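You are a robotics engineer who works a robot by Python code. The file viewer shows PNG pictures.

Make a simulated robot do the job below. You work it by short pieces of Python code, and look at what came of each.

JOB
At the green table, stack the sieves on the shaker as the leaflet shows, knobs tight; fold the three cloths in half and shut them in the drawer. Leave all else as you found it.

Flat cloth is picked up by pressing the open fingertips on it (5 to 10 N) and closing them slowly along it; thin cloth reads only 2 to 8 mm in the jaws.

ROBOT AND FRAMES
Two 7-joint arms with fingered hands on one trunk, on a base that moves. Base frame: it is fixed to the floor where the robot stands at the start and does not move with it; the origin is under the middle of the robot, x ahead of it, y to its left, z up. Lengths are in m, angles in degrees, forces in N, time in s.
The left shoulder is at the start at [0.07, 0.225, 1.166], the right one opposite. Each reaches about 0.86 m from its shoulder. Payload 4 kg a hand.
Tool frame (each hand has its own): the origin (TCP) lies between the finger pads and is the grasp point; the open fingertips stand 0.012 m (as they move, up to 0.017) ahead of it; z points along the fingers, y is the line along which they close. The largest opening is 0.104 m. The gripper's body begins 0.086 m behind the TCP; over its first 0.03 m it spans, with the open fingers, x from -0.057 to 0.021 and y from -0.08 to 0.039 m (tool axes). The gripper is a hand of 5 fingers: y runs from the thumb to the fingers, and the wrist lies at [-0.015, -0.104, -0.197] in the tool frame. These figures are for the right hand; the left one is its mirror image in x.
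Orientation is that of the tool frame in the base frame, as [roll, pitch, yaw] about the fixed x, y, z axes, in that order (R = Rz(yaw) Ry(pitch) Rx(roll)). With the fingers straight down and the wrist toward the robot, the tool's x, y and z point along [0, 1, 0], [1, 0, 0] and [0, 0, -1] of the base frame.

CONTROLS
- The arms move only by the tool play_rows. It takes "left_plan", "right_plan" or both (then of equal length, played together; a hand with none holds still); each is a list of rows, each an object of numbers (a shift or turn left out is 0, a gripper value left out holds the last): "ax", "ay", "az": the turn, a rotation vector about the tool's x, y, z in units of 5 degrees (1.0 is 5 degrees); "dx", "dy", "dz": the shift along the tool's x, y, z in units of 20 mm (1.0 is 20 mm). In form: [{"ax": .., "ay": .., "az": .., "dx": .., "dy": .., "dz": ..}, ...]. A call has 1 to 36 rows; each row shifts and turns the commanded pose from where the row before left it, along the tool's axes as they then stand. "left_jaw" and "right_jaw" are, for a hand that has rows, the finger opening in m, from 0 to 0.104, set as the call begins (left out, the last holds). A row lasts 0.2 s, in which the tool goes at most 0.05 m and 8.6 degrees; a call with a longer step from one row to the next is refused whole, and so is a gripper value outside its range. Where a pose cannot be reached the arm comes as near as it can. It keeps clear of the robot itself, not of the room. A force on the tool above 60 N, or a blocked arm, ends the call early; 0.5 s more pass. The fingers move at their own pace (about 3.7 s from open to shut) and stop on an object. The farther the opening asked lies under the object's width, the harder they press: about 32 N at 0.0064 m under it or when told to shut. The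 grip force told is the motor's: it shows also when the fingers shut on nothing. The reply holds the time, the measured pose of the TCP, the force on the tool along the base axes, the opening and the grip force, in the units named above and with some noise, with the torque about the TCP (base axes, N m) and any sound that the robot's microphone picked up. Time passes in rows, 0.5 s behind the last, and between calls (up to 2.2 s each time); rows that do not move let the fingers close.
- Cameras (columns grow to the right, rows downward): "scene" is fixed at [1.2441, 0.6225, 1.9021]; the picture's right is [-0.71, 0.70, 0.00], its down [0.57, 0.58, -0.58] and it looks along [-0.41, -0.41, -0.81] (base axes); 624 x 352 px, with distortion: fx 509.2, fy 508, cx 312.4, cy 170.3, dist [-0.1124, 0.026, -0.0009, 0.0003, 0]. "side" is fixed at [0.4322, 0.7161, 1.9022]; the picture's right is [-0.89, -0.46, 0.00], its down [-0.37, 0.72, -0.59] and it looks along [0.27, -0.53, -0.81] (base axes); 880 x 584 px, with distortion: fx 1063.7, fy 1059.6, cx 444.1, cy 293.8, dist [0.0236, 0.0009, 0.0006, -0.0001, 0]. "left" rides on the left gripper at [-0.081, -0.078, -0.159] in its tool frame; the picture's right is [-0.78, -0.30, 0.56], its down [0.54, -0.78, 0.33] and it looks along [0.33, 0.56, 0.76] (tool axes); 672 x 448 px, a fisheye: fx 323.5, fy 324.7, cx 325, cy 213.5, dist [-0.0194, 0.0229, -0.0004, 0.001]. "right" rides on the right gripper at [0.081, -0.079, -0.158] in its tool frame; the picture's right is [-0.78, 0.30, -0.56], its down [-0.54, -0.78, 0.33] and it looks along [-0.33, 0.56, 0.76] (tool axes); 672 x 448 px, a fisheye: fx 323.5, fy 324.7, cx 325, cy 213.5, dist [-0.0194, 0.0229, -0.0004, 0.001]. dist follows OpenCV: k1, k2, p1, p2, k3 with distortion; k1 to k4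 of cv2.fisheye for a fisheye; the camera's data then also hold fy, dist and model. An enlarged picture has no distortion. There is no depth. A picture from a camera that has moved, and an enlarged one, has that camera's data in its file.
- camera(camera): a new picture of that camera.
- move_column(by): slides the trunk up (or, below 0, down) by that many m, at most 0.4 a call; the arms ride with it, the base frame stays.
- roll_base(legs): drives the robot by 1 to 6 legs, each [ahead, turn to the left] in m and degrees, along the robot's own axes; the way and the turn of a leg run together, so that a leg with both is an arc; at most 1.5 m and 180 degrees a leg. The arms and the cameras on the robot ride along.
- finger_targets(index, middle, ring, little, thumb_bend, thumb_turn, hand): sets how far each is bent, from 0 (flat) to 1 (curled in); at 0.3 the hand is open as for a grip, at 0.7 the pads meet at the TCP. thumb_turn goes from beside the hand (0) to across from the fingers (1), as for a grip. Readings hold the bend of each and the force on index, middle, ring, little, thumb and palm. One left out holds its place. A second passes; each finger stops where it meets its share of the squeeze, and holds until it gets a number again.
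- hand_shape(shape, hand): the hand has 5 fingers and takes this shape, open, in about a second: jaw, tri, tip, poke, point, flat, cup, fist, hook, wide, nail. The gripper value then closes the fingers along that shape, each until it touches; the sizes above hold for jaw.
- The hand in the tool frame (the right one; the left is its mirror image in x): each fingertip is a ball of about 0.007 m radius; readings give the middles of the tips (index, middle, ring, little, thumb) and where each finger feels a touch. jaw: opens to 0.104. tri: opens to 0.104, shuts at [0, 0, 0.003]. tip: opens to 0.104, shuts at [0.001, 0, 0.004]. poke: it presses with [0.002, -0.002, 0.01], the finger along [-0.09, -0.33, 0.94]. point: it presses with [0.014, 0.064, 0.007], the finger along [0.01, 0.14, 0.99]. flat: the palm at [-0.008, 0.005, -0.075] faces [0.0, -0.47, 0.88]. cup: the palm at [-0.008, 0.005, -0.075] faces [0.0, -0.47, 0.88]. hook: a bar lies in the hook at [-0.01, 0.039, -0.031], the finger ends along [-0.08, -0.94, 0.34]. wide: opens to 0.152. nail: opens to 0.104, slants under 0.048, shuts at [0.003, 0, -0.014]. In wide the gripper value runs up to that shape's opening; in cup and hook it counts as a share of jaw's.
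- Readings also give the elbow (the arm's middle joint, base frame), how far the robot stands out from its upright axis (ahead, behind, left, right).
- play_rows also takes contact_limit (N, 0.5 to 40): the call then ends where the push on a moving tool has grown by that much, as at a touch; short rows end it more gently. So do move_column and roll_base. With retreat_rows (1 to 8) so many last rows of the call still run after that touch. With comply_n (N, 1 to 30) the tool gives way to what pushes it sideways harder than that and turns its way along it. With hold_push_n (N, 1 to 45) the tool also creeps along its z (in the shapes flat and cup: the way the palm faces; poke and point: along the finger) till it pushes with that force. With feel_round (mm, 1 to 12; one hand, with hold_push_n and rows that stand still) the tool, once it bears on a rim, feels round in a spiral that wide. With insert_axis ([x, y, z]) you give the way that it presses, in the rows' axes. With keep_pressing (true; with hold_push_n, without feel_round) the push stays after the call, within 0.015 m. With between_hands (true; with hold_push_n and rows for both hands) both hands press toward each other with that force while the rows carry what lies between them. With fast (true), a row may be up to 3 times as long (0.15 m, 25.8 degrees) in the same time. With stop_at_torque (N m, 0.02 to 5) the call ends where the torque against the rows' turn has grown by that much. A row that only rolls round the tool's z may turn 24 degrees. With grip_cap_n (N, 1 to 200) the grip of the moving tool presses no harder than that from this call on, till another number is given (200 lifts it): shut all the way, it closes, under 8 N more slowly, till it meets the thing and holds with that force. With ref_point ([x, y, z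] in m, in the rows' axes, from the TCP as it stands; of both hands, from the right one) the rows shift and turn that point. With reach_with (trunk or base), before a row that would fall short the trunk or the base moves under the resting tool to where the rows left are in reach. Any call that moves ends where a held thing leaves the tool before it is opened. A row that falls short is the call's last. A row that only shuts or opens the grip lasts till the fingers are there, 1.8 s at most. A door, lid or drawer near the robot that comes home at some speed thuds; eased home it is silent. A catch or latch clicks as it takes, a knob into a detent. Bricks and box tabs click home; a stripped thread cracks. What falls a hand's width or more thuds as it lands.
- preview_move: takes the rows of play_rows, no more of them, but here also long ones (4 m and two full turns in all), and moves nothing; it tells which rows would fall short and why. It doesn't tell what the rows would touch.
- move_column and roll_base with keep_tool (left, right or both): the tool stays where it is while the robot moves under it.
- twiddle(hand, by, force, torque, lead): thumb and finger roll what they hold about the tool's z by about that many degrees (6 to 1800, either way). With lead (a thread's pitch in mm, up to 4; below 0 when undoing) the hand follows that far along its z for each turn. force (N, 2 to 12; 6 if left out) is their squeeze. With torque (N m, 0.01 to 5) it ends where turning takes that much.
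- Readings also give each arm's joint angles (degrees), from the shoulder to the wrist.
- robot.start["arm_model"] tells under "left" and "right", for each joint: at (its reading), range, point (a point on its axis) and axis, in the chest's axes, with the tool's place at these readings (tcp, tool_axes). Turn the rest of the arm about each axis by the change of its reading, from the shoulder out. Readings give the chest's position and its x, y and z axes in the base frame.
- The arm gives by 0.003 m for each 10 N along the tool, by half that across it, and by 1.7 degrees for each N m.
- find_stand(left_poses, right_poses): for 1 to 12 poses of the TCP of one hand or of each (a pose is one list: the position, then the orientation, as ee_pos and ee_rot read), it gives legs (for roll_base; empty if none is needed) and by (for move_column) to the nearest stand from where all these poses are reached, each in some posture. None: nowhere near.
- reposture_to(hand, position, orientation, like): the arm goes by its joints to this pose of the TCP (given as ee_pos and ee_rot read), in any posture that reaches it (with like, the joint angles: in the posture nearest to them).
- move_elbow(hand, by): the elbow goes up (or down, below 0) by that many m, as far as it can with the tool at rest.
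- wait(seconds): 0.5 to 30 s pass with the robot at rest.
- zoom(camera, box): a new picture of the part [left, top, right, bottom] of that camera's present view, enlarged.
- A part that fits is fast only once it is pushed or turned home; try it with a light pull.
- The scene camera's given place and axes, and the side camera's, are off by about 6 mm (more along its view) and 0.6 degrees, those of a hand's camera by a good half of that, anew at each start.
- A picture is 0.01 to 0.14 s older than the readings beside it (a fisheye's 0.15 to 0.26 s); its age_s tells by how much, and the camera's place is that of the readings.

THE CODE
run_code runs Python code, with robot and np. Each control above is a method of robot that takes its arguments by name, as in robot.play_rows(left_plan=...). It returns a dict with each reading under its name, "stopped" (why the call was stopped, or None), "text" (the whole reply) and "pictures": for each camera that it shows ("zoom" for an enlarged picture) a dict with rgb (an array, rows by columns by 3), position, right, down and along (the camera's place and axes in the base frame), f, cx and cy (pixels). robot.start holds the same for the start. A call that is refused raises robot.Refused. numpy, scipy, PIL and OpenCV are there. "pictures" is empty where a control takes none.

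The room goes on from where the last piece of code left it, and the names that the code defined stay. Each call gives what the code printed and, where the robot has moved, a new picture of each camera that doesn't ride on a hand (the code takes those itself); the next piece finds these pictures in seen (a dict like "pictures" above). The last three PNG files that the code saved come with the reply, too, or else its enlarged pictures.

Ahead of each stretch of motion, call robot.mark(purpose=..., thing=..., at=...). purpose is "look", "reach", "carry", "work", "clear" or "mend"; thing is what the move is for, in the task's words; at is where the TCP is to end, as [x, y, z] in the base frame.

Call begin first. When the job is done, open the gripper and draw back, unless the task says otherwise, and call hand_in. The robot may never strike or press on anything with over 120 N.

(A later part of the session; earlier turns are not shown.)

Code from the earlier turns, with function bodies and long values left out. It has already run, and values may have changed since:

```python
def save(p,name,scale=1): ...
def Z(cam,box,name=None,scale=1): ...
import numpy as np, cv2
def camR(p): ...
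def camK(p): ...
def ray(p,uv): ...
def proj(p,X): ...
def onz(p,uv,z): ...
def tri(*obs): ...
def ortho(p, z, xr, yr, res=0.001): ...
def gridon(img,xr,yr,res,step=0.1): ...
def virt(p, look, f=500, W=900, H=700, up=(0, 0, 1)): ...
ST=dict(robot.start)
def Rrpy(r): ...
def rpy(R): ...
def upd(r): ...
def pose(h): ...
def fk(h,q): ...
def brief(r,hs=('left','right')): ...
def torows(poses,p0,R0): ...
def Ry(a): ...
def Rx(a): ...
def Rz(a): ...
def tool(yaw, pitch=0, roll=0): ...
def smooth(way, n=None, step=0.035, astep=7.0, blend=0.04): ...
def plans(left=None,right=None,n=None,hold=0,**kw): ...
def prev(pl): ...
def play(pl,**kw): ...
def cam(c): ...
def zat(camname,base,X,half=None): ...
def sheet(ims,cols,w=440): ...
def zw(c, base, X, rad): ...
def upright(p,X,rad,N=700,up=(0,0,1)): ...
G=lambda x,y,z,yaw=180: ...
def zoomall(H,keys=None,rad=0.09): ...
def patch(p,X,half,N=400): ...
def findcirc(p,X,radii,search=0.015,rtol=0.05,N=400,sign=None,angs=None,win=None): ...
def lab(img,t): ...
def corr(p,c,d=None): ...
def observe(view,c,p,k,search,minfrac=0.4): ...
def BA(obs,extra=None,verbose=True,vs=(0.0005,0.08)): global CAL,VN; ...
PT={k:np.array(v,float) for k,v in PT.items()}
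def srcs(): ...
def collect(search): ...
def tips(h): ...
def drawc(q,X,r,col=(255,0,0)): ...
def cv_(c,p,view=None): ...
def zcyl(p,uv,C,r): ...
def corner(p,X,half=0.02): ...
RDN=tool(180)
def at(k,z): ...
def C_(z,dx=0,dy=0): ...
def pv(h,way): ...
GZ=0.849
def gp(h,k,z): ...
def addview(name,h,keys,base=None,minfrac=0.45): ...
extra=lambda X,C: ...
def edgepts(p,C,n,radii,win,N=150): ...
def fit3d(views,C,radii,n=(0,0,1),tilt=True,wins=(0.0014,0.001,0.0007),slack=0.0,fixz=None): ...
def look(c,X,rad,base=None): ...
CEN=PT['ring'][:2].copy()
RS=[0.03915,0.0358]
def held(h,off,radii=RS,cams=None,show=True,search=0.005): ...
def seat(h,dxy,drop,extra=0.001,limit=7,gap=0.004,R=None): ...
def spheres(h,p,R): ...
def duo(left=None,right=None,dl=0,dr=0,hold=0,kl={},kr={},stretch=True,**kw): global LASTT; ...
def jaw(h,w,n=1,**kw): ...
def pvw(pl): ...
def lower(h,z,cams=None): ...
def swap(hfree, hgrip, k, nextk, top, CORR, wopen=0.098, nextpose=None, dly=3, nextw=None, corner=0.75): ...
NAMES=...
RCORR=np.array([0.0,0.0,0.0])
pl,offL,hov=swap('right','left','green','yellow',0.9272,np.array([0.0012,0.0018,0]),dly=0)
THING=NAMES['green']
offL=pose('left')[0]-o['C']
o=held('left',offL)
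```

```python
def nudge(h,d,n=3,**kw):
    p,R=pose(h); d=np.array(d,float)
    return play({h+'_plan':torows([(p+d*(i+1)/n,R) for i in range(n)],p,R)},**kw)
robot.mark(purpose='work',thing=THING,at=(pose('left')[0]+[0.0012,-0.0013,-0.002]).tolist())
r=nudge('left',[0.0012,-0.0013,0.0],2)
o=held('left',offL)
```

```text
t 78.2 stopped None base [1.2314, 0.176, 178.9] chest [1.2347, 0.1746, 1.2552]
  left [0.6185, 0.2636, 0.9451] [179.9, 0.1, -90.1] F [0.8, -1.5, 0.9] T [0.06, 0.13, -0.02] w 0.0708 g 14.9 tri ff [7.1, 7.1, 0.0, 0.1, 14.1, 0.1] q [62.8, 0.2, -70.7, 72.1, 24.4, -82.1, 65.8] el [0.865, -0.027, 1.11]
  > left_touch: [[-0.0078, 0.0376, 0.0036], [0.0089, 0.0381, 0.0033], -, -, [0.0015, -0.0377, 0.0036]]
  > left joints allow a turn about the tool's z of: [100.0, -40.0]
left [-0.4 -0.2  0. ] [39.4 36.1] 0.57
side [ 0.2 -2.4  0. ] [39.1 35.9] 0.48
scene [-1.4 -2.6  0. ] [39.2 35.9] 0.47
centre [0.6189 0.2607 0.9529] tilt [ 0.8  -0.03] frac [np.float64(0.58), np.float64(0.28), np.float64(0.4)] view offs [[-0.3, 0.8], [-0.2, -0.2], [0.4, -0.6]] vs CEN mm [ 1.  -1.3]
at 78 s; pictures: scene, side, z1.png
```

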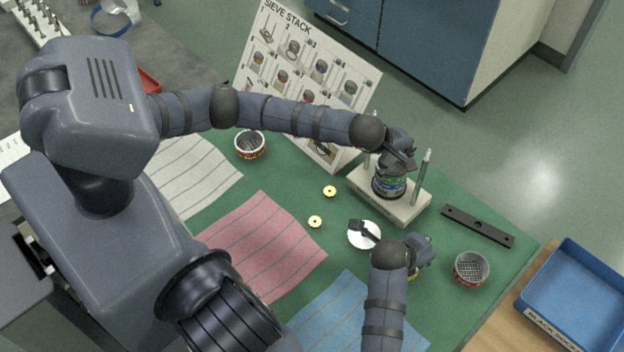

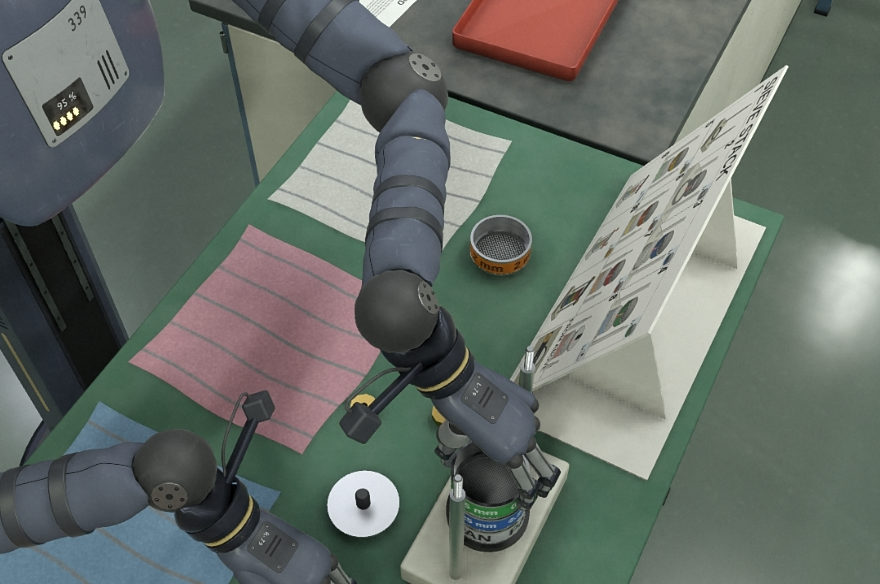

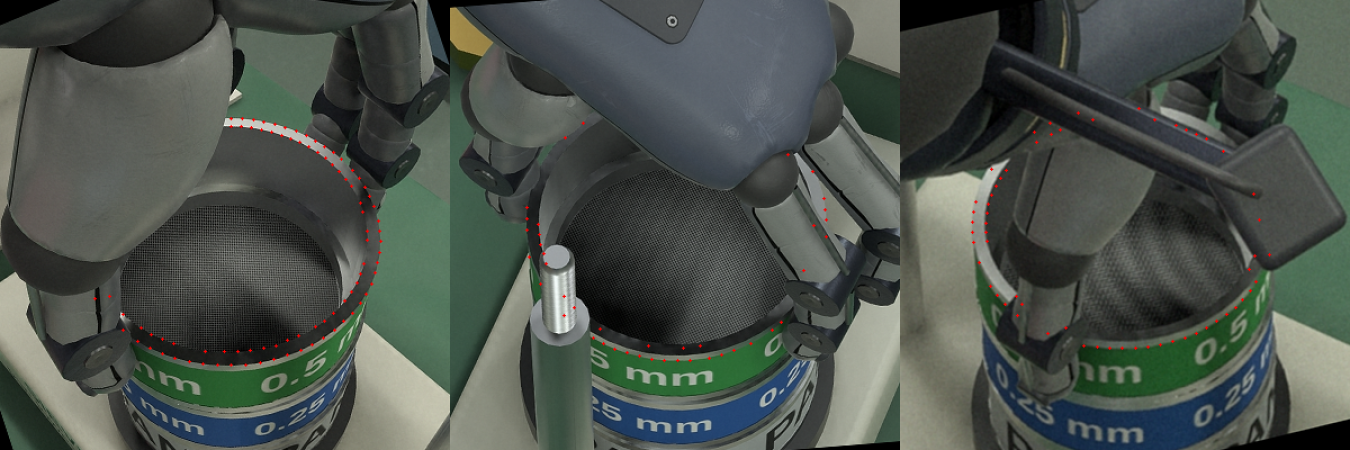

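```python
def held(h,off,radii=RS,cams=None,show=True,search=0.005):
    X=pose(h)[0]-off; vs=[]; cs=[]
    for c in cams or (h,'side','scene'):
        p=look(c,X,radii[0]*1.6)
        o=findcirc(p,X,radii,search=search,rtol=0.02,N=300)
        if o is None or o['frac']<0.22: continue
        print(c,((o['X']-X)*1000).round(1),(o['r']*1000).round(1),round(o['frac'],2))
        vs.append(p); cs.append(o['X'])
    X0,e=tri(*[(p,proj(p,x)) for p,x in zip(vs,cs)]); X0[2]=0.5*(X0[2]+X[2])
    offs=np.array([onz(p,proj(p,x),X0[2])[:2] for p,x in zip(vs,cs)])
    o=fit3d(vs,np.r_[offs.mean(0),X0[2]],radii,slack=0.0005,off0=offs-offs.mean(0))
    print('centre',o['C'],'tilt',o['tilt'].round(2),'frac',o['frac'],'per view vs CEN mm',((o['C'][:2]+o['off']-CEN)*1000).round(1).tolist())
    if show: save(sheet(o['vis'],3,450),'z1.png')
    return o
s=open('lib5.py').read().replace("slack=0.0,fixz=None):","slack=0.0,fixz=None,off0=None):").replace("np.zeros(2*len(views))]; radii","np.zeros(2*len(views)) if off0 is None else np.ravel(off0)]; radii")
open('lib5.py','w').write(s); exec(s)
o=held('left',offL)
pl,offR,hov=swap('left','right','yellow','orange',0.9552,RCORR,dly=6)
if pvw(pl):
    robot.mark(purpose='carry',thing=NAMES['yellow'],at=hov.tolist())
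    r=play(pl)
    o=held('right',offR); ol=lower('right',0.9552)
```

```text
left [-0.4 -0.2  0. ] [39.4 36.1] 0.57
side [ 0.2 -2.4  0. ] [39.1 35.9] 0.48
scene [-1.4 -2.6  0. ] [39.3 35.9] 0.47
centre [0.6189 0.2604 0.9541] tilt [ 0.23 -0.35] frac [np.float64(0.59), np.float64(0.52), np.float64(0.53)] per view vs CEN mm [[1.3, -0.1], [1.1, -2.2], [0.5, -2.6]]
t 80.1 stopped None base [1.2314, 0.176, 178.9] chest [1.2348, 0.1746, 1.2552]
  left [0.6185, 0.2634, 0.9451] [179.9, 0.1, -90.1] F [1.2, -1.9, 0.6] T [0.08, 0.19, -0.02] w 0.094 g 0.1 tri ff [0.1, 0.1, 0.0, 0.0, 0.1, 0.0] q [62.8, 0.2, -70.7, 72.1, 24.3, -82.1, 65.8] el [0.865, -0.027, 1.11]
  right [0.7458, 0.4171, 0.8488] [-179.8, -0.1, -90.1] F [-0.1, -1.4, 0.0] T [0.13, -0.11, -0.17] w 0.0742 g 15.1 tri ff [7.7, 5.9, 0.1, 0.0, 13.6, 0.0] q [11.0, 39.4, -28.5, 114.0, 18.6, -71.3, 38.0] el [1.105, 0.604, 1.003]
  > left_mean force: [0.97, -1.85, 0.69]
  > right_mean force: [0.03, -1.37, 0.01]
  > right_touch: [[0.0084, 0.0388, 0.0043], [-0.0063, 0.0394, 0.0039], -, -, [0.0002, -0.0376, 0.0046]]
  > left joints allow a turn about the tool's z of: [100.0, -40.0]
  > right joints allow a turn about the tool's z of: [90.0, -220.0]
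in hand [ 0.     -0.0007 -0.0094] 0.5166666666666667 [0.0001 0.0001 0.    ]
rows 17 least gap between hands 0.05
['every row is in reach']
t 84.1 stopped None base [1.2314, 0.176, 178.9] chest [1.2346, 0.1742, 1.2551]
  left [0.7694, -0.0883, 0.8504] [-179.8, -0.1, -90.1] F [-0.1, -1.6, 0.2] T [-0.05, 0.06, 0.01] w 0.0942 g 0.1 tri ff [0.0, 0.1, 0.0, 0.0, 0.1, 0.1] q [37.8, 65.0, -70.5, 119.2, 21.9, -58.3, 69.9] el [1.056, -0.339, 1.136]
  right [0.6186, 0.2613, 0.986] [-179.9, 0.0, -90.1] F [-0.7, -1.3, -0.3] T [0.19, -0.33, -0.01] w 0.0741 g 14.5 tri ff [7.6, 5.9, 0.0, 0.1, 13.6, 0.0] q [46.1, 12.8, -39.3, 93.5, 16.1, -92.2, 38.5] el [0.925, 0.465, 1.041]
  > right_touch: [[0.0086, 0.0391, 0.0044], [-0.0068, 0.0394, 0.0045], -, -, [-0.0008, -0.0377, 0.0035]]
  > left joints allow a turn about the tool's z of: [40.0, -110.0]
  > right joints allow a turn about the tool's z of: [50.0, -130.0]
right [ 0.1 -0.1  0. ] [39.1 35.7] 0.51
side [0.6 0.2 0. ] [39.1 35.8] 0.34
centre [0.6191 0.262  0.9958] tilt [-0.06  0.66] frac [np.float64(0.56), np.float64(0.4)] per view vs CEN mm [[1.0, -0.1], [1.2, 0.0]]
lower rim [0.6187 0.2611 0.9548] frac [np.float64(0.41), np.float64(0.47), np.float64(0.17)] offs [[0.0, -0.3], [0.0, 0.4], [-0.0, -0.1]] vs CEN [ 0.8 -0.9]
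at 84 s; pictures: scene, side, z1.png, z2.png
```

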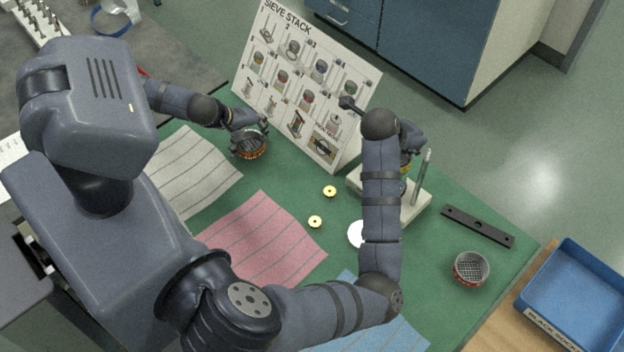

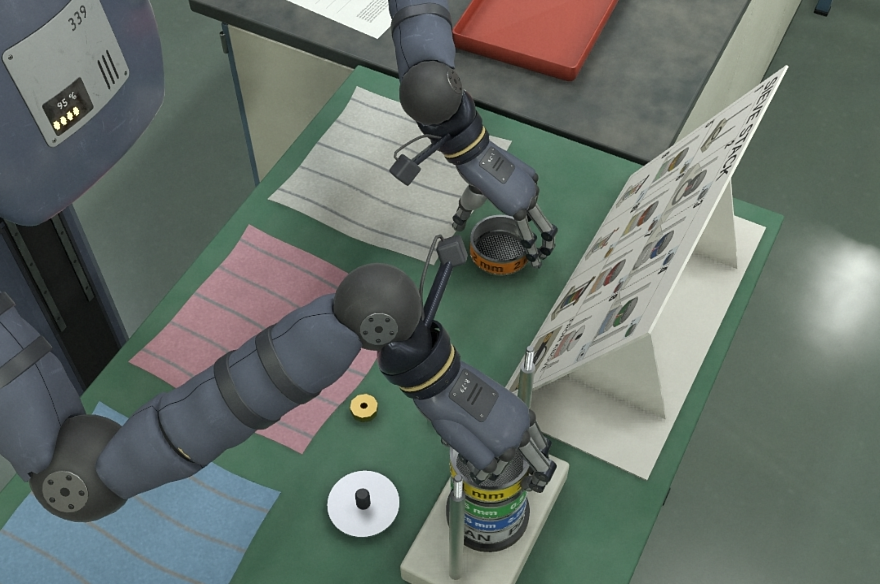

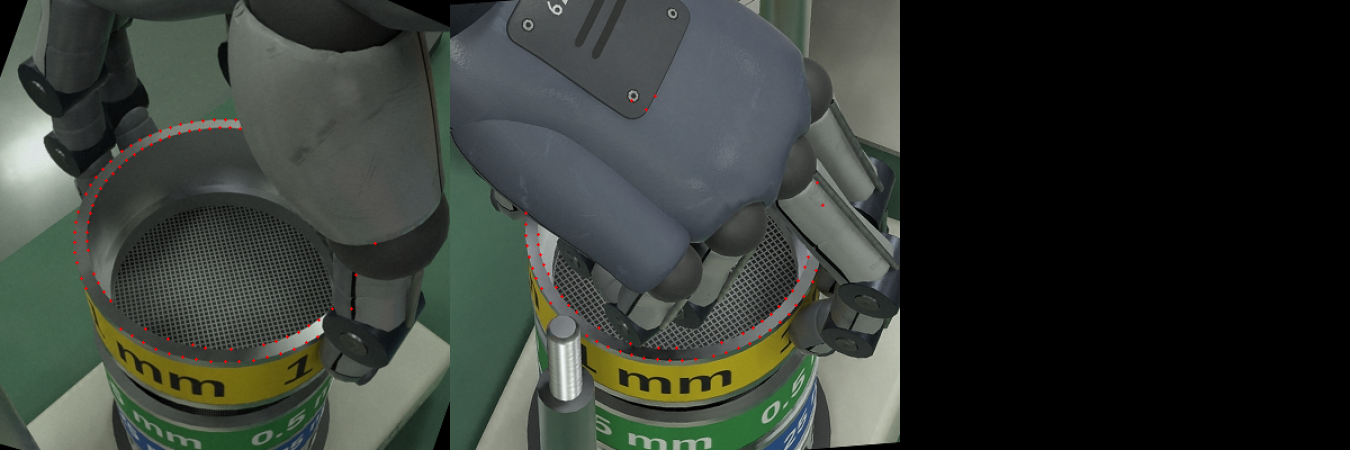

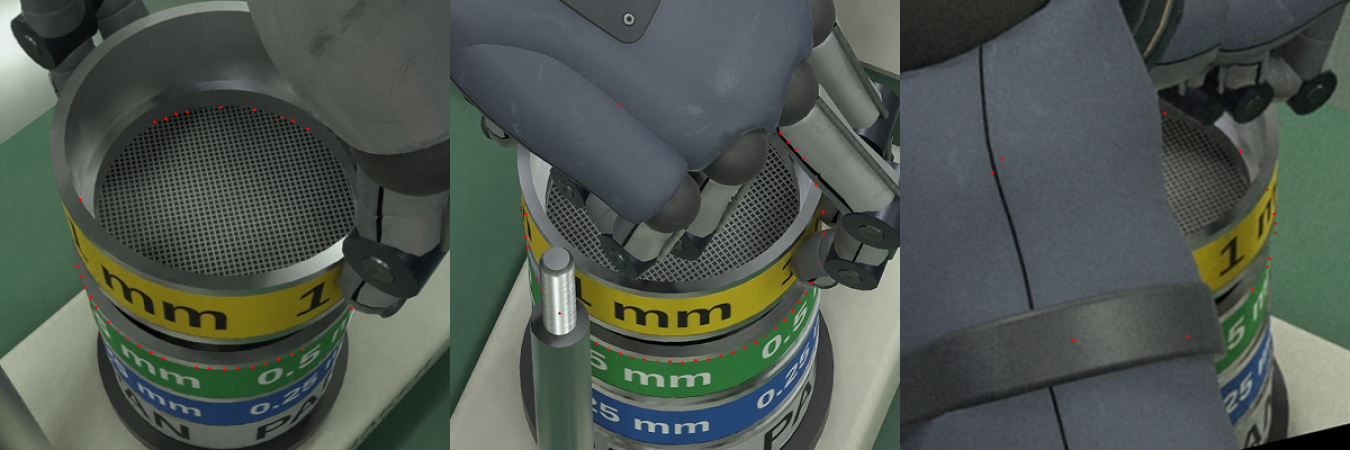

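```python
THING=NAMES['yellow']
offR=pose('right')[0]-o['C']
r=seat('right',[-0.0003,-0.0007],0.9958-(0.9548+0.028),extra=0.0015)
o=held('right',offR)
```

```text
t 85.6 stopped None base [1.2314, 0.176, 178.9] chest [1.2351, 0.1741, 1.2552]
  right [0.6179, 0.2604, 0.9734] [-179.9, -0.1, -90.1] F [0.2, -0.9, 3.4] T [0.27, -0.23, 0.09] w 0.074 g 14.8 tri ff [7.4, 5.8, 0.0, 0.0, 13.5, 0.1] q [45.0, 12.7, -39.7, 92.6, 15.4, -90.4, 38.7] el [0.929, 0.465, 1.037]
  > right_touch: [[0.0082, 0.0397, 0.0035], [-0.0082, 0.0388, 0.004], -, -, [0.0004, -0.038, 0.0045]]
  > right joints allow a turn about the tool's z of: [60.0, -130.0]
went down 12.6 of 13.00000000000001 dF [0.9 0.4 3.7]
right [-0.2 -0.3  0. ] [39.  35.6] 0.53
side [-0.1 -0.3  0. ] [39.2 35.9] 0.36
centre [0.6183 0.2609 0.9833] tilt [-0.16  0.67] frac [np.float64(0.58), np.float64(0.38)] per view vs CEN mm [[0.4, -1.0], [0.4, -1.2]]
at 86 s; pictures: scene, side, z1.png
```

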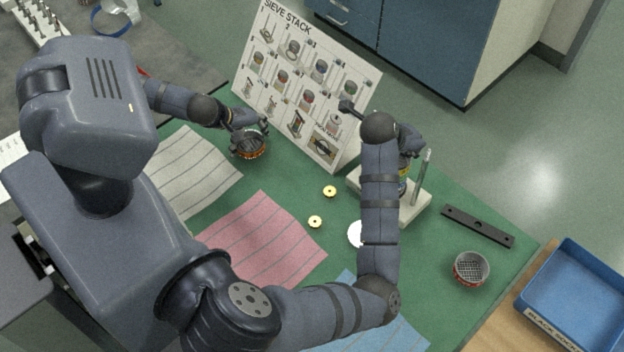

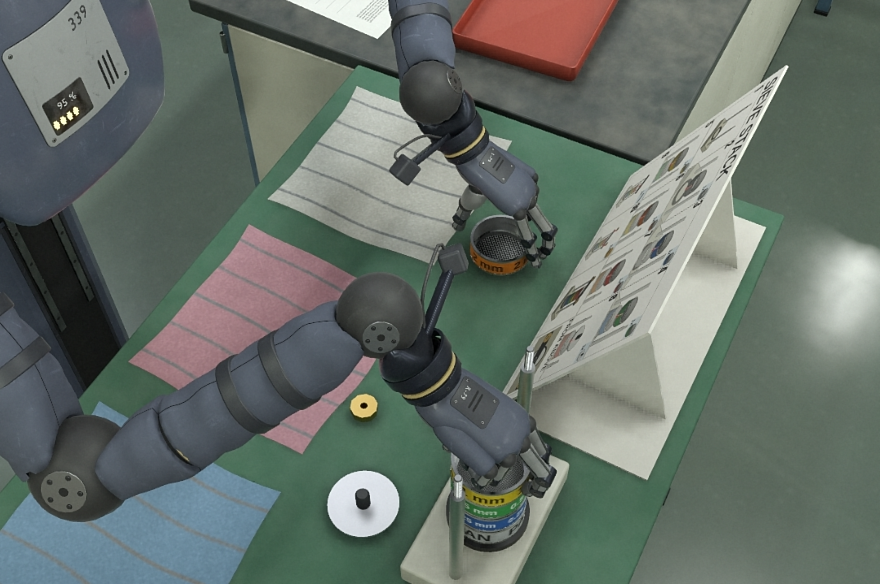

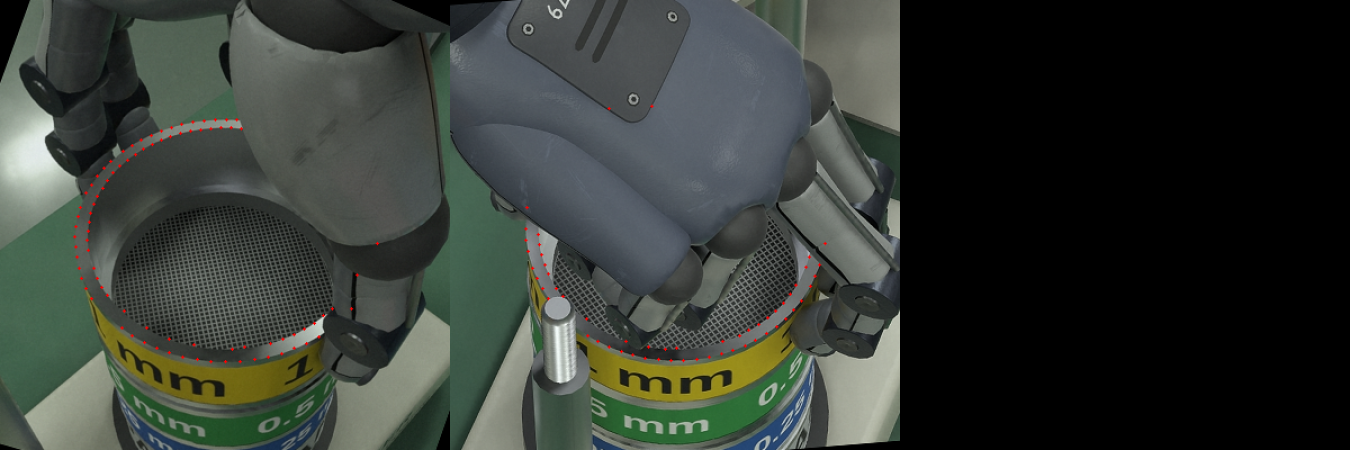

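```python
nxt=[([0.735,0.40,0.99],RDN),(gp('right','red',0.915),RDN),(gp('right','red',GZ),RDN)]
pl,offL,hov=swap('right','left','orange','red',0.983,np.array([0.0010,0.0005,0]),dly=4,nextpose=nxt)
if pvw(pl):
    robot.mark(purpose='carry',thing=NAMES['orange'],at=hov.tolist())
    r=play(pl)
    o=held('left',offL); ol=lower('left',0.983)
```

```text
t 86.5 stopped None base [1.2314, 0.176, 178.9] chest [1.2348, 0.1742, 1.2551]
  right [0.618, 0.2602, 0.9719] [-179.9, 0.0, -90.1] F [0.2, -0.3, 1.8] T [0.18, -0.22, 0.11] w 0.0888 g 0.0 tri ff [0.1, 0.0, 0.0, 0.1, 0.0, 0.1] q [44.9, 12.7, -39.8, 92.6, 15.3, -90.3, 38.7] el [0.929, 0.465, 1.036]
  left [0.7689, -0.0875, 0.8484] [-179.8, -0.1, -90.1] F [0.0, -1.1, 0.3] T [-0.08, 0.06, 0.0] w 0.0725 g 15.0 tri ff [2.7, 2.4, 0.0, 0.0, 5.1, 0.1] q [37.7, 64.7, -70.6, 118.9, 21.7, -58.2, 69.9] el [1.0551, -0.338, 1.134]
  > left_touch: [[-0.0071, 0.0383, 0.0038], [0.0083, 0.04, 0.0044], -, -, [0.0004, -0.0371, 0.0031]]
  > left joints allow a turn about the tool's z of: [40.0, -110.0]
  > right joints allow a turn about the tool's z of: [60.0, -130.0]
in hand [-0.0024 -0.0002 -0.0096] 0.5305555555555556 [0.0024 0.001  0.    ]
rows 20 least gap between hands 0.145
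['every row is in reach']
t 91.1 stopped None base [1.2314, 0.176, 178.9] chest [1.2348, 0.1742, 1.2556]
  left [0.616, 0.2622, 1.0152] [179.9, 0.2, -89.6] F [0.6, -2.4, -1.3] T [0.28, 0.26, 0.0] w 0.0691 g 14.9 tri ff [7.4, 7.6, 0.1, 0.0, 15.1, 0.0] q [76.2, 2.3, -78.2, 74.8, 38.6, -84.4, 71.0] el [0.84, -0.038, 1.181]
  right [0.6466, 0.5364, 0.8489] [179.8, -0.1, -90.1] F [-0.5, -0.2, 0.0] T [-0.01, -0.14, 0.02] w 0.095 g 0.1 tri ff [0.0, 0.1, 0.0, 0.0, 0.0, 0.0] q [22.2, 39.6, -20.1, 87.4, 34.7, -60.6, 14.8] el [1.057, 0.607, 1.023]
  > left_touch: [[-0.0081, 0.0391, 0.0043], [0.008, 0.0397, 0.0038], -, -, [0.0008, -0.0373, 0.0034]]
  > left joints allow a turn about the tool's z of: [110.0, -50.0]
  > right joints allow a turn about the tool's z of: [140.0, -100.0]
left [-2.5 -0.3  0. ] [38.5 35.2] 0.48
side [-3.6 -2.6  0. ] [39.  35.8] 0.43
scene [-2.5 -2.7  0. ] [39.  35.6] 0.32
centre [0.6151 0.26   1.0239] tilt [-0.06 -1.31] frac [np.float64(0.57), np.float64(0.6), np.float64(0.48)] per view vs CEN mm [[-2.2, -0.7], [-3.2, -2.4], [-3.1, -2.8]]
lower rim [0.6184 0.261  0.9819] frac [np.float64(0.49), np.float64(0.43), np.float64(0.45)] offs [[0.3, 0.1], [-0.3, 0.5], [0.0, -0.5]] vs CEN [ 0.5 -1. ]
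at 91 s; pictures: scene, side, z1.png, z2.png
```

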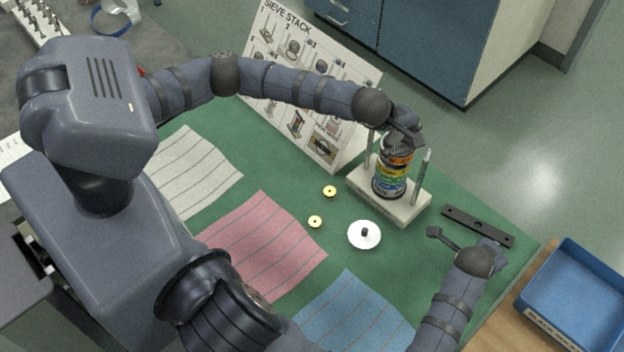

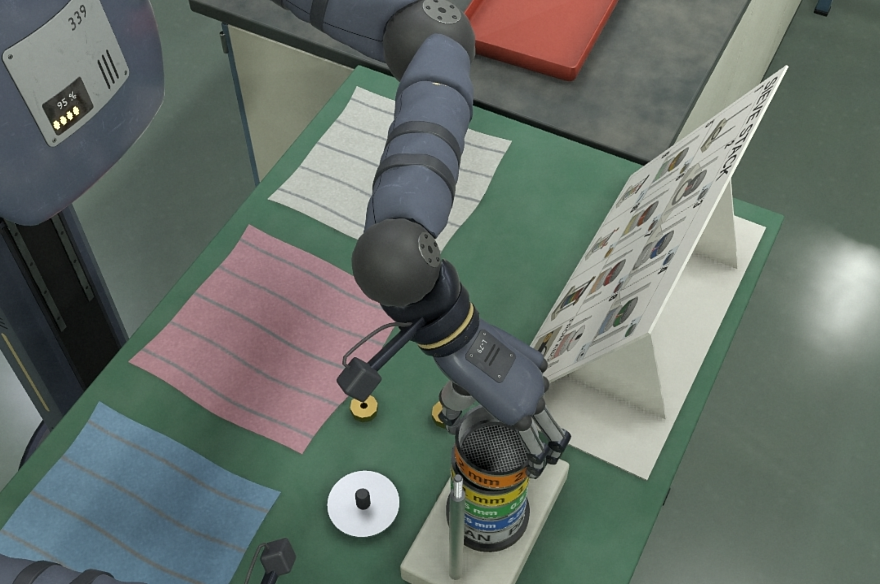

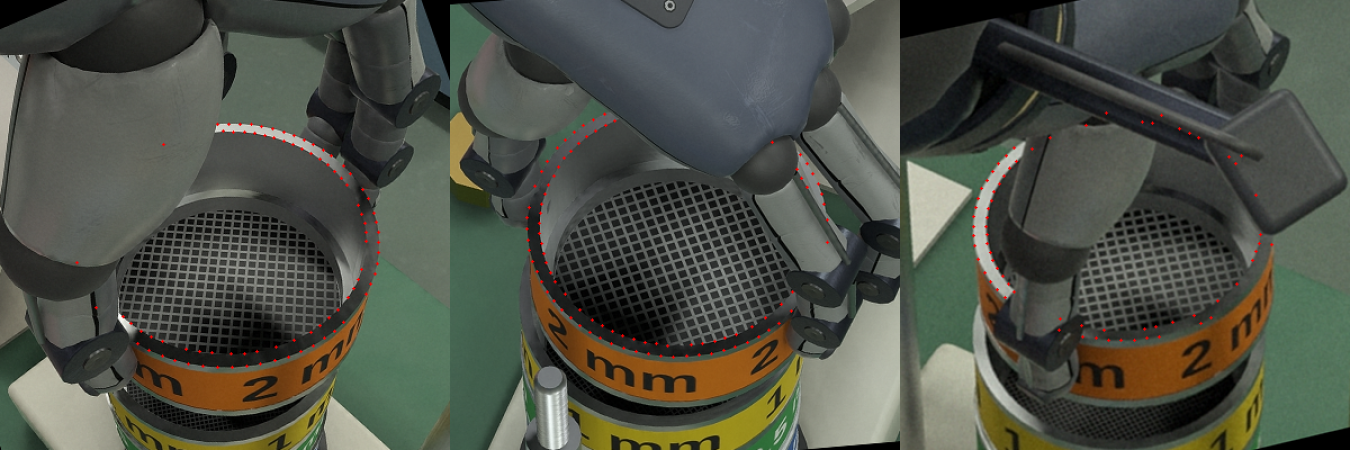

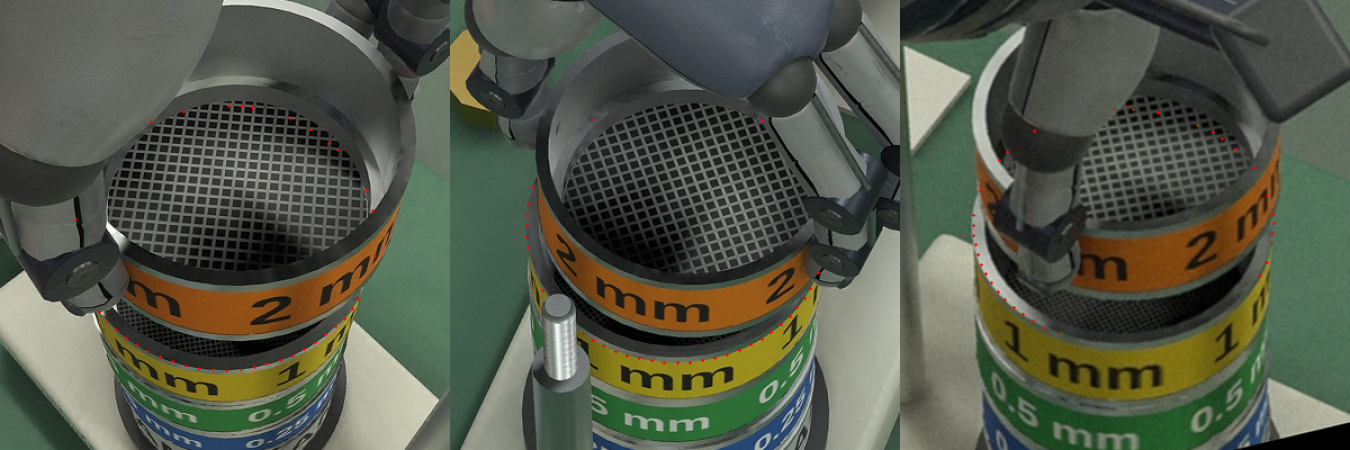

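```python
THING=NAMES['orange']
offL=pose('left')[0]-o['C']
r=seat('left',[0.0035,0.0012],1.0239-(0.9825+0.028),extra=0.0012,R=Rx(-1.0)@pose('left')[1])
o=held('left',offL)
```

```text
t 92.6 stopped None base [1.2314, 0.176, 178.9] chest [1.2348, 0.1746, 1.2556]
  left [0.6196, 0.2634, 1.0013] [179.5, -0.9, -89.7] F [0.3, -1.8, 1.2] T [0.1, 0.03, -0.08] w 0.0691 g 14.6 tri ff [7.4, 7.7, 0.0, 0.0, 15.1, 0.1] q [75.0, 1.9, -79.3, 74.9, 36.9, -84.3, 71.8] el [0.841, -0.036, 1.174]
  > left_touch: [[-0.0078, 0.0401, 0.0044], [0.0077, 0.0398, 0.0044], -, -, [0.0008, -0.0369, 0.0027]]
  > left joints allow a turn about the tool's z of: [110.0, -50.0]
went down 13.9 of 13.400000000000079 dF [-0.3  0.6  2.5]
left [0.5 1.4 0. ] [39.2 35.9] 0.56
side [-0.1 -0.3  0. ] [39.1 35.9] 0.51
scene [-0.5 -0.7  0. ] [39.3 35.9] 0.43
centre [0.6187 0.2614 1.0101] tilt [ 0.24 -0.03] frac [np.float64(0.6), np.float64(0.6), np.float64(0.45)] per view vs CEN mm [[1.3, 0.7], [0.6, -1.1], [0.5, -1.4]]
at 93 s; pictures: scene, side, z1.png
```

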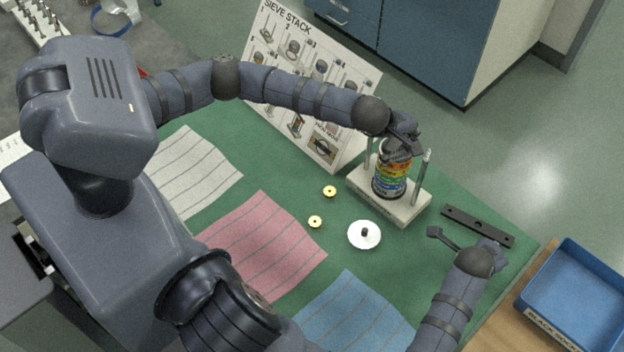

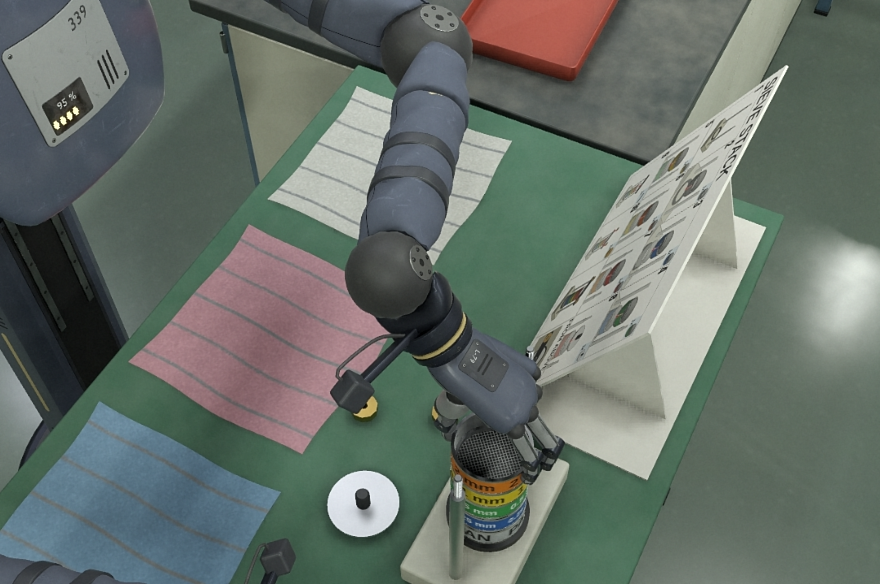

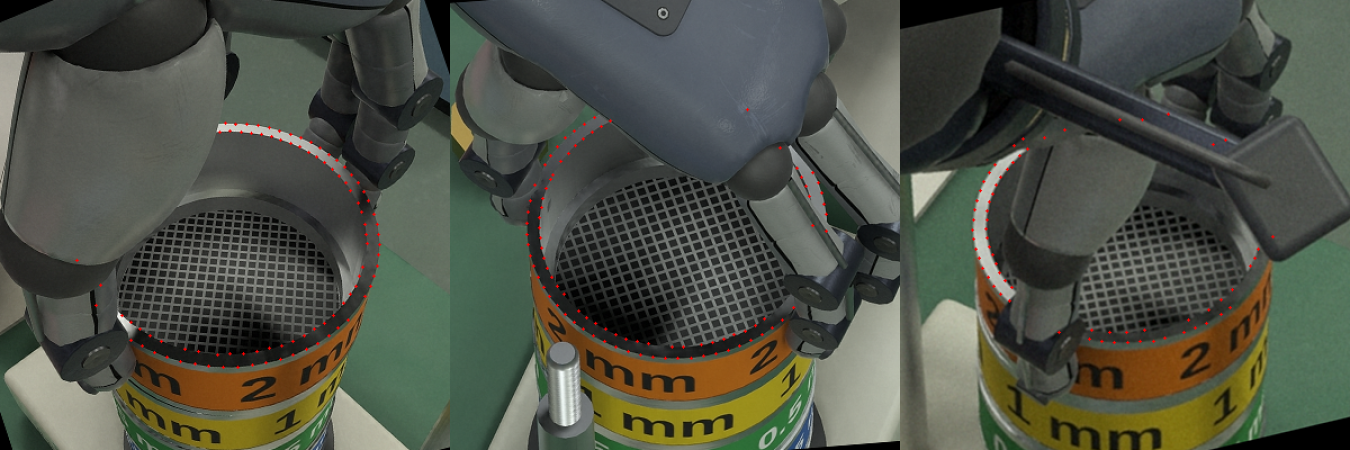

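```python
robot.mark(purpose='reach',thing=NAMES['red'],at=ST['right_ee_pos'])
r=play(dict(left_plan=[dict(dx=0.0)]*2,right_plan=[dict(dx=0.0)]*2),left_jaw=0.096,right_jaw=0.06,grip_cap_n=15)
o=findcirc(look('right',PT['red'],0.065),PT['red'],RS,search=0.005,rtol=0.02,N=300)
offR=pose('right')[0]-o['X']; print(offR,o['frac'])
hov=C_(1.0103+0.028+0.012+offR[2],offR[0]+0.0004,offR[1]-0.0012)
pF=pose('left')[0]; pG=pose('right')[0]
pl=duo(left=[([pF[0],pF[1],pF[2]+0.045],RDN),([0.745,pF[1],pF[2]+0.045],RDN),([0.78,0.04,0.95],RDN)],
       right=[([pG[0],pG[1],0.93],RDN),([0.735,0.40,1.03],RDN),([0.725,hov[1],hov[2]+0.02],RDN),([hov[0],hov[1],hov[2]+0.02],RDN),(hov,RDN)],dr=4,step=0.04,stretch=False,kl=dict(blend=0.03),kr=dict(blend=0.045))
if pvw(pl):
    robot.mark(purpose='carry',thing=NAMES['red'],at=hov.tolist())
    r=play(pl)
    o=held('right',offR); ol=lower('right',1.0103)
```

```text
t 94.2 stopped None base [1.2314, 0.176, 178.9] chest [1.2348, 0.1746, 1.2556]
  left [0.6196, 0.2635, 1.0001] [179.5, -0.9, -89.7] F [0.5, -1.0, 0.5] T [-0.02, 0.05, -0.02] w 0.0961 g 0.2 tri ff [0.0, 0.1, 0.0, 0.0, 0.0, 0.0] q [74.9, 1.9, -79.4, 74.8, 36.9, -84.2, 71.8] el [0.842, -0.035, 1.173]
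  right [0.6467, 0.5367, 0.8486] [179.8, -0.1, -90.1] F [-0.3, -0.2, -0.1] T [-0.01, -0.13, 0.01] w 0.0718 g 15.1 tri ff [7.6, 6.5, 0.1, 0.0, 14.0, 0.0] q [22.2, 39.6, -20.1, 87.4, 34.7, -60.6, 14.8] el [1.057, 0.607, 1.023]
  > left_mean force: [0.48, -1.19, 0.89]
  > right_mean force: [-0.39, -0.22, -0.15]
  > right_touch: [[0.0073, 0.0391, 0.0046], [-0.0083, 0.0385, 0.0035], -, -, [-0.0014, -0.0387, 0.0024]]
  > left joints allow a turn about the tool's z of: [110.0, -50.0]
  > right joints allow a turn about the tool's z of: [140.0, -100.0]
[ 0.0002 -0.0008 -0.0097] 0.4777777777777778
rows 18 least gap between hands 0.091
['every row is in reach']
t 98.3 stopped None base [1.2314, 0.176, 178.9] chest [1.235, 0.1745, 1.2556]
  left [0.7805, 0.0395, 0.9508] [-179.9, -0.1, -90.2] F [-0.7, -1.1, 0.5] T [0.07, -0.14, -0.02] w 0.0961 g 0.0 tri ff [0.0, 0.0, 0.1, 0.0, 0.0, 0.0] q [64.6, 48.5, -85.2, 130.2, 31.3, -85.1, 83.5] el [0.946, -0.28, 1.157]
  right [0.6193, 0.2591, 1.0402] [-179.9, 0.3, -89.6] F [-0.4, -0.7, -0.8] T [0.15, -0.27, -0.12] w 0.0718 g 15.0 tri ff [7.5, 6.1, 0.1, 0.0, 13.3, 0.1] q [52.8, 12.9, -39.9, 94.7, 20.6, -98.2, 39.2] el [0.902, 0.466, 1.072]
  > right_touch: [[0.0077, 0.0383, 0.0041], [-0.008, 0.0398, 0.0043], -, -, [-0.0005, -0.0385, 0.003]]
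  > left joints allow a turn about the tool's z of: [240.0, -90.0]
  > right joints allow a turn about the tool's z of: [120.0, -130.0]
right [-0.  -0.2  0. ] [38.9 35.6] 0.45
side [ 0.2 -0.6  0. ] [39.2 35.9] 0.38
centre [0.6191 0.2596 1.0498] tilt [-0.68 -0.44] frac [np.float64(0.56), np.float64(0.43)] per view vs CEN mm [[1.0, -2.2], [1.4, -2.6]]
lower rim [0.6183 0.2626 1.0112] frac [np.float64(0.44), np.float64(0.47), np.float64(0.15)] offs [[0.2, 0.0], [-0.3, 0.2], [0.1, -0.2]] vs CEN [0.4 0.6]
at 98 s; pictures: scene, side, z1.png, z2.png
```

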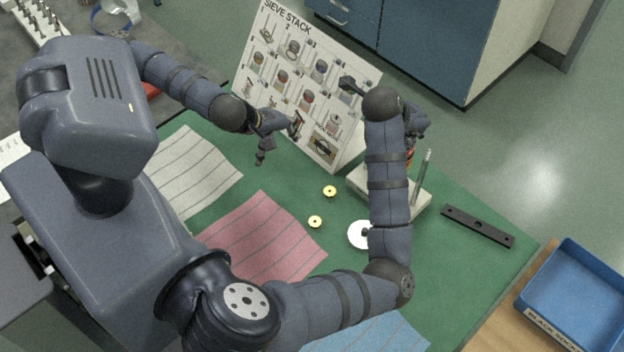

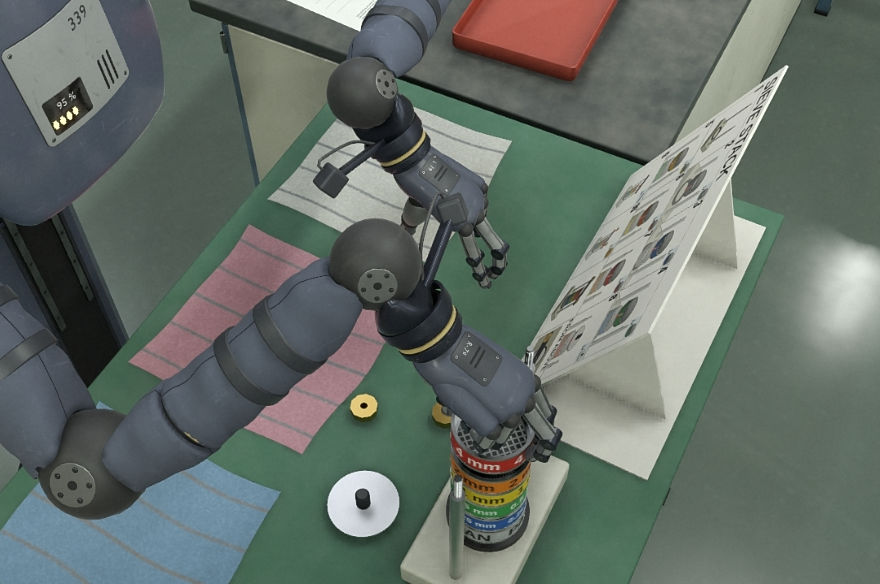

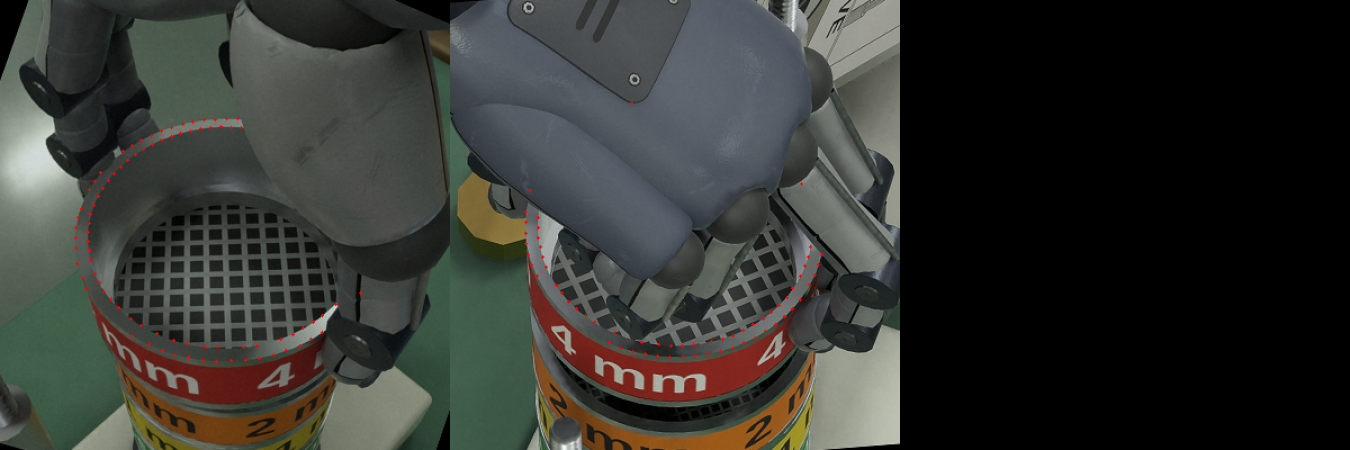

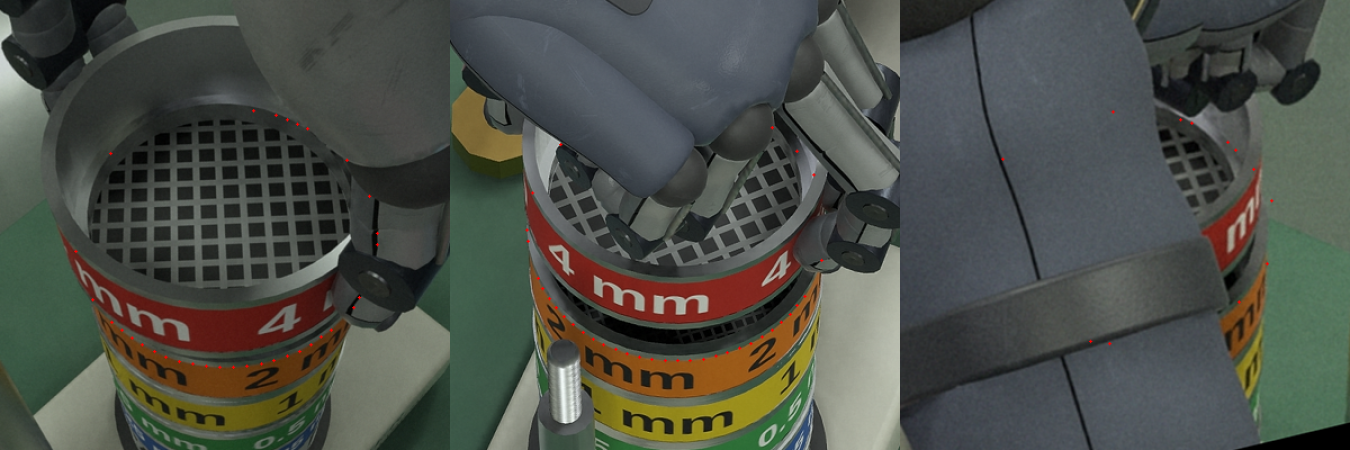

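```python
THING=NAMES['red']
offR=pose('right')[0]-o['C']
r=seat('right',[-0.0011,0.0013],1.0498-(1.0103+0.028),extra=0.0015,gap=0.0035)
o=held('right',offR)
p=look('left',C_(0.97),0.13); save(upright(p,C_(0.97),0.12,900),'z2.png')
```

```text
t 99.9 stopped None base [1.2314, 0.176, 178.9] chest [1.2353, 0.1743, 1.2556]
  right [0.6184, 0.2604, 1.0291] [179.8, 0.2, -89.6] F [-0.1, -1.0, 3.7] T [0.33, 0.03, -0.09] w 0.0718 g 15.4 tri ff [7.6, 6.3, 0.0, 0.0, 13.6, 0.0] q [51.5, 13.4, -40.1, 94.6, 19.9, -96.5, 39.3] el [0.907, 0.468, 1.066]
  > right_touch: [[0.0085, 0.0383, 0.0038], [-0.0087, 0.0388, 0.0038], -, -, [-0.0011, -0.0381, 0.0032]]
  > right joints allow a turn about the tool's z of: [40.0, -130.0]
went down 11.1 of 11.500000000000066 dF [ 0.3 -0.3  4.5]
right [0.  0.1 0. ] [39.1 35.8] 0.47
side [ 0.6 -0.   0. ] [39.1 35.9] 0.36
centre [0.6186 0.261  1.0388] tilt [-0.16  0.05] frac [np.float64(0.56), np.float64(0.42)] per view vs CEN mm [[0.4, -0.9], [0.8, -1.1]]
at 100 s; pictures: scene, side, z1.png, z2.png
```

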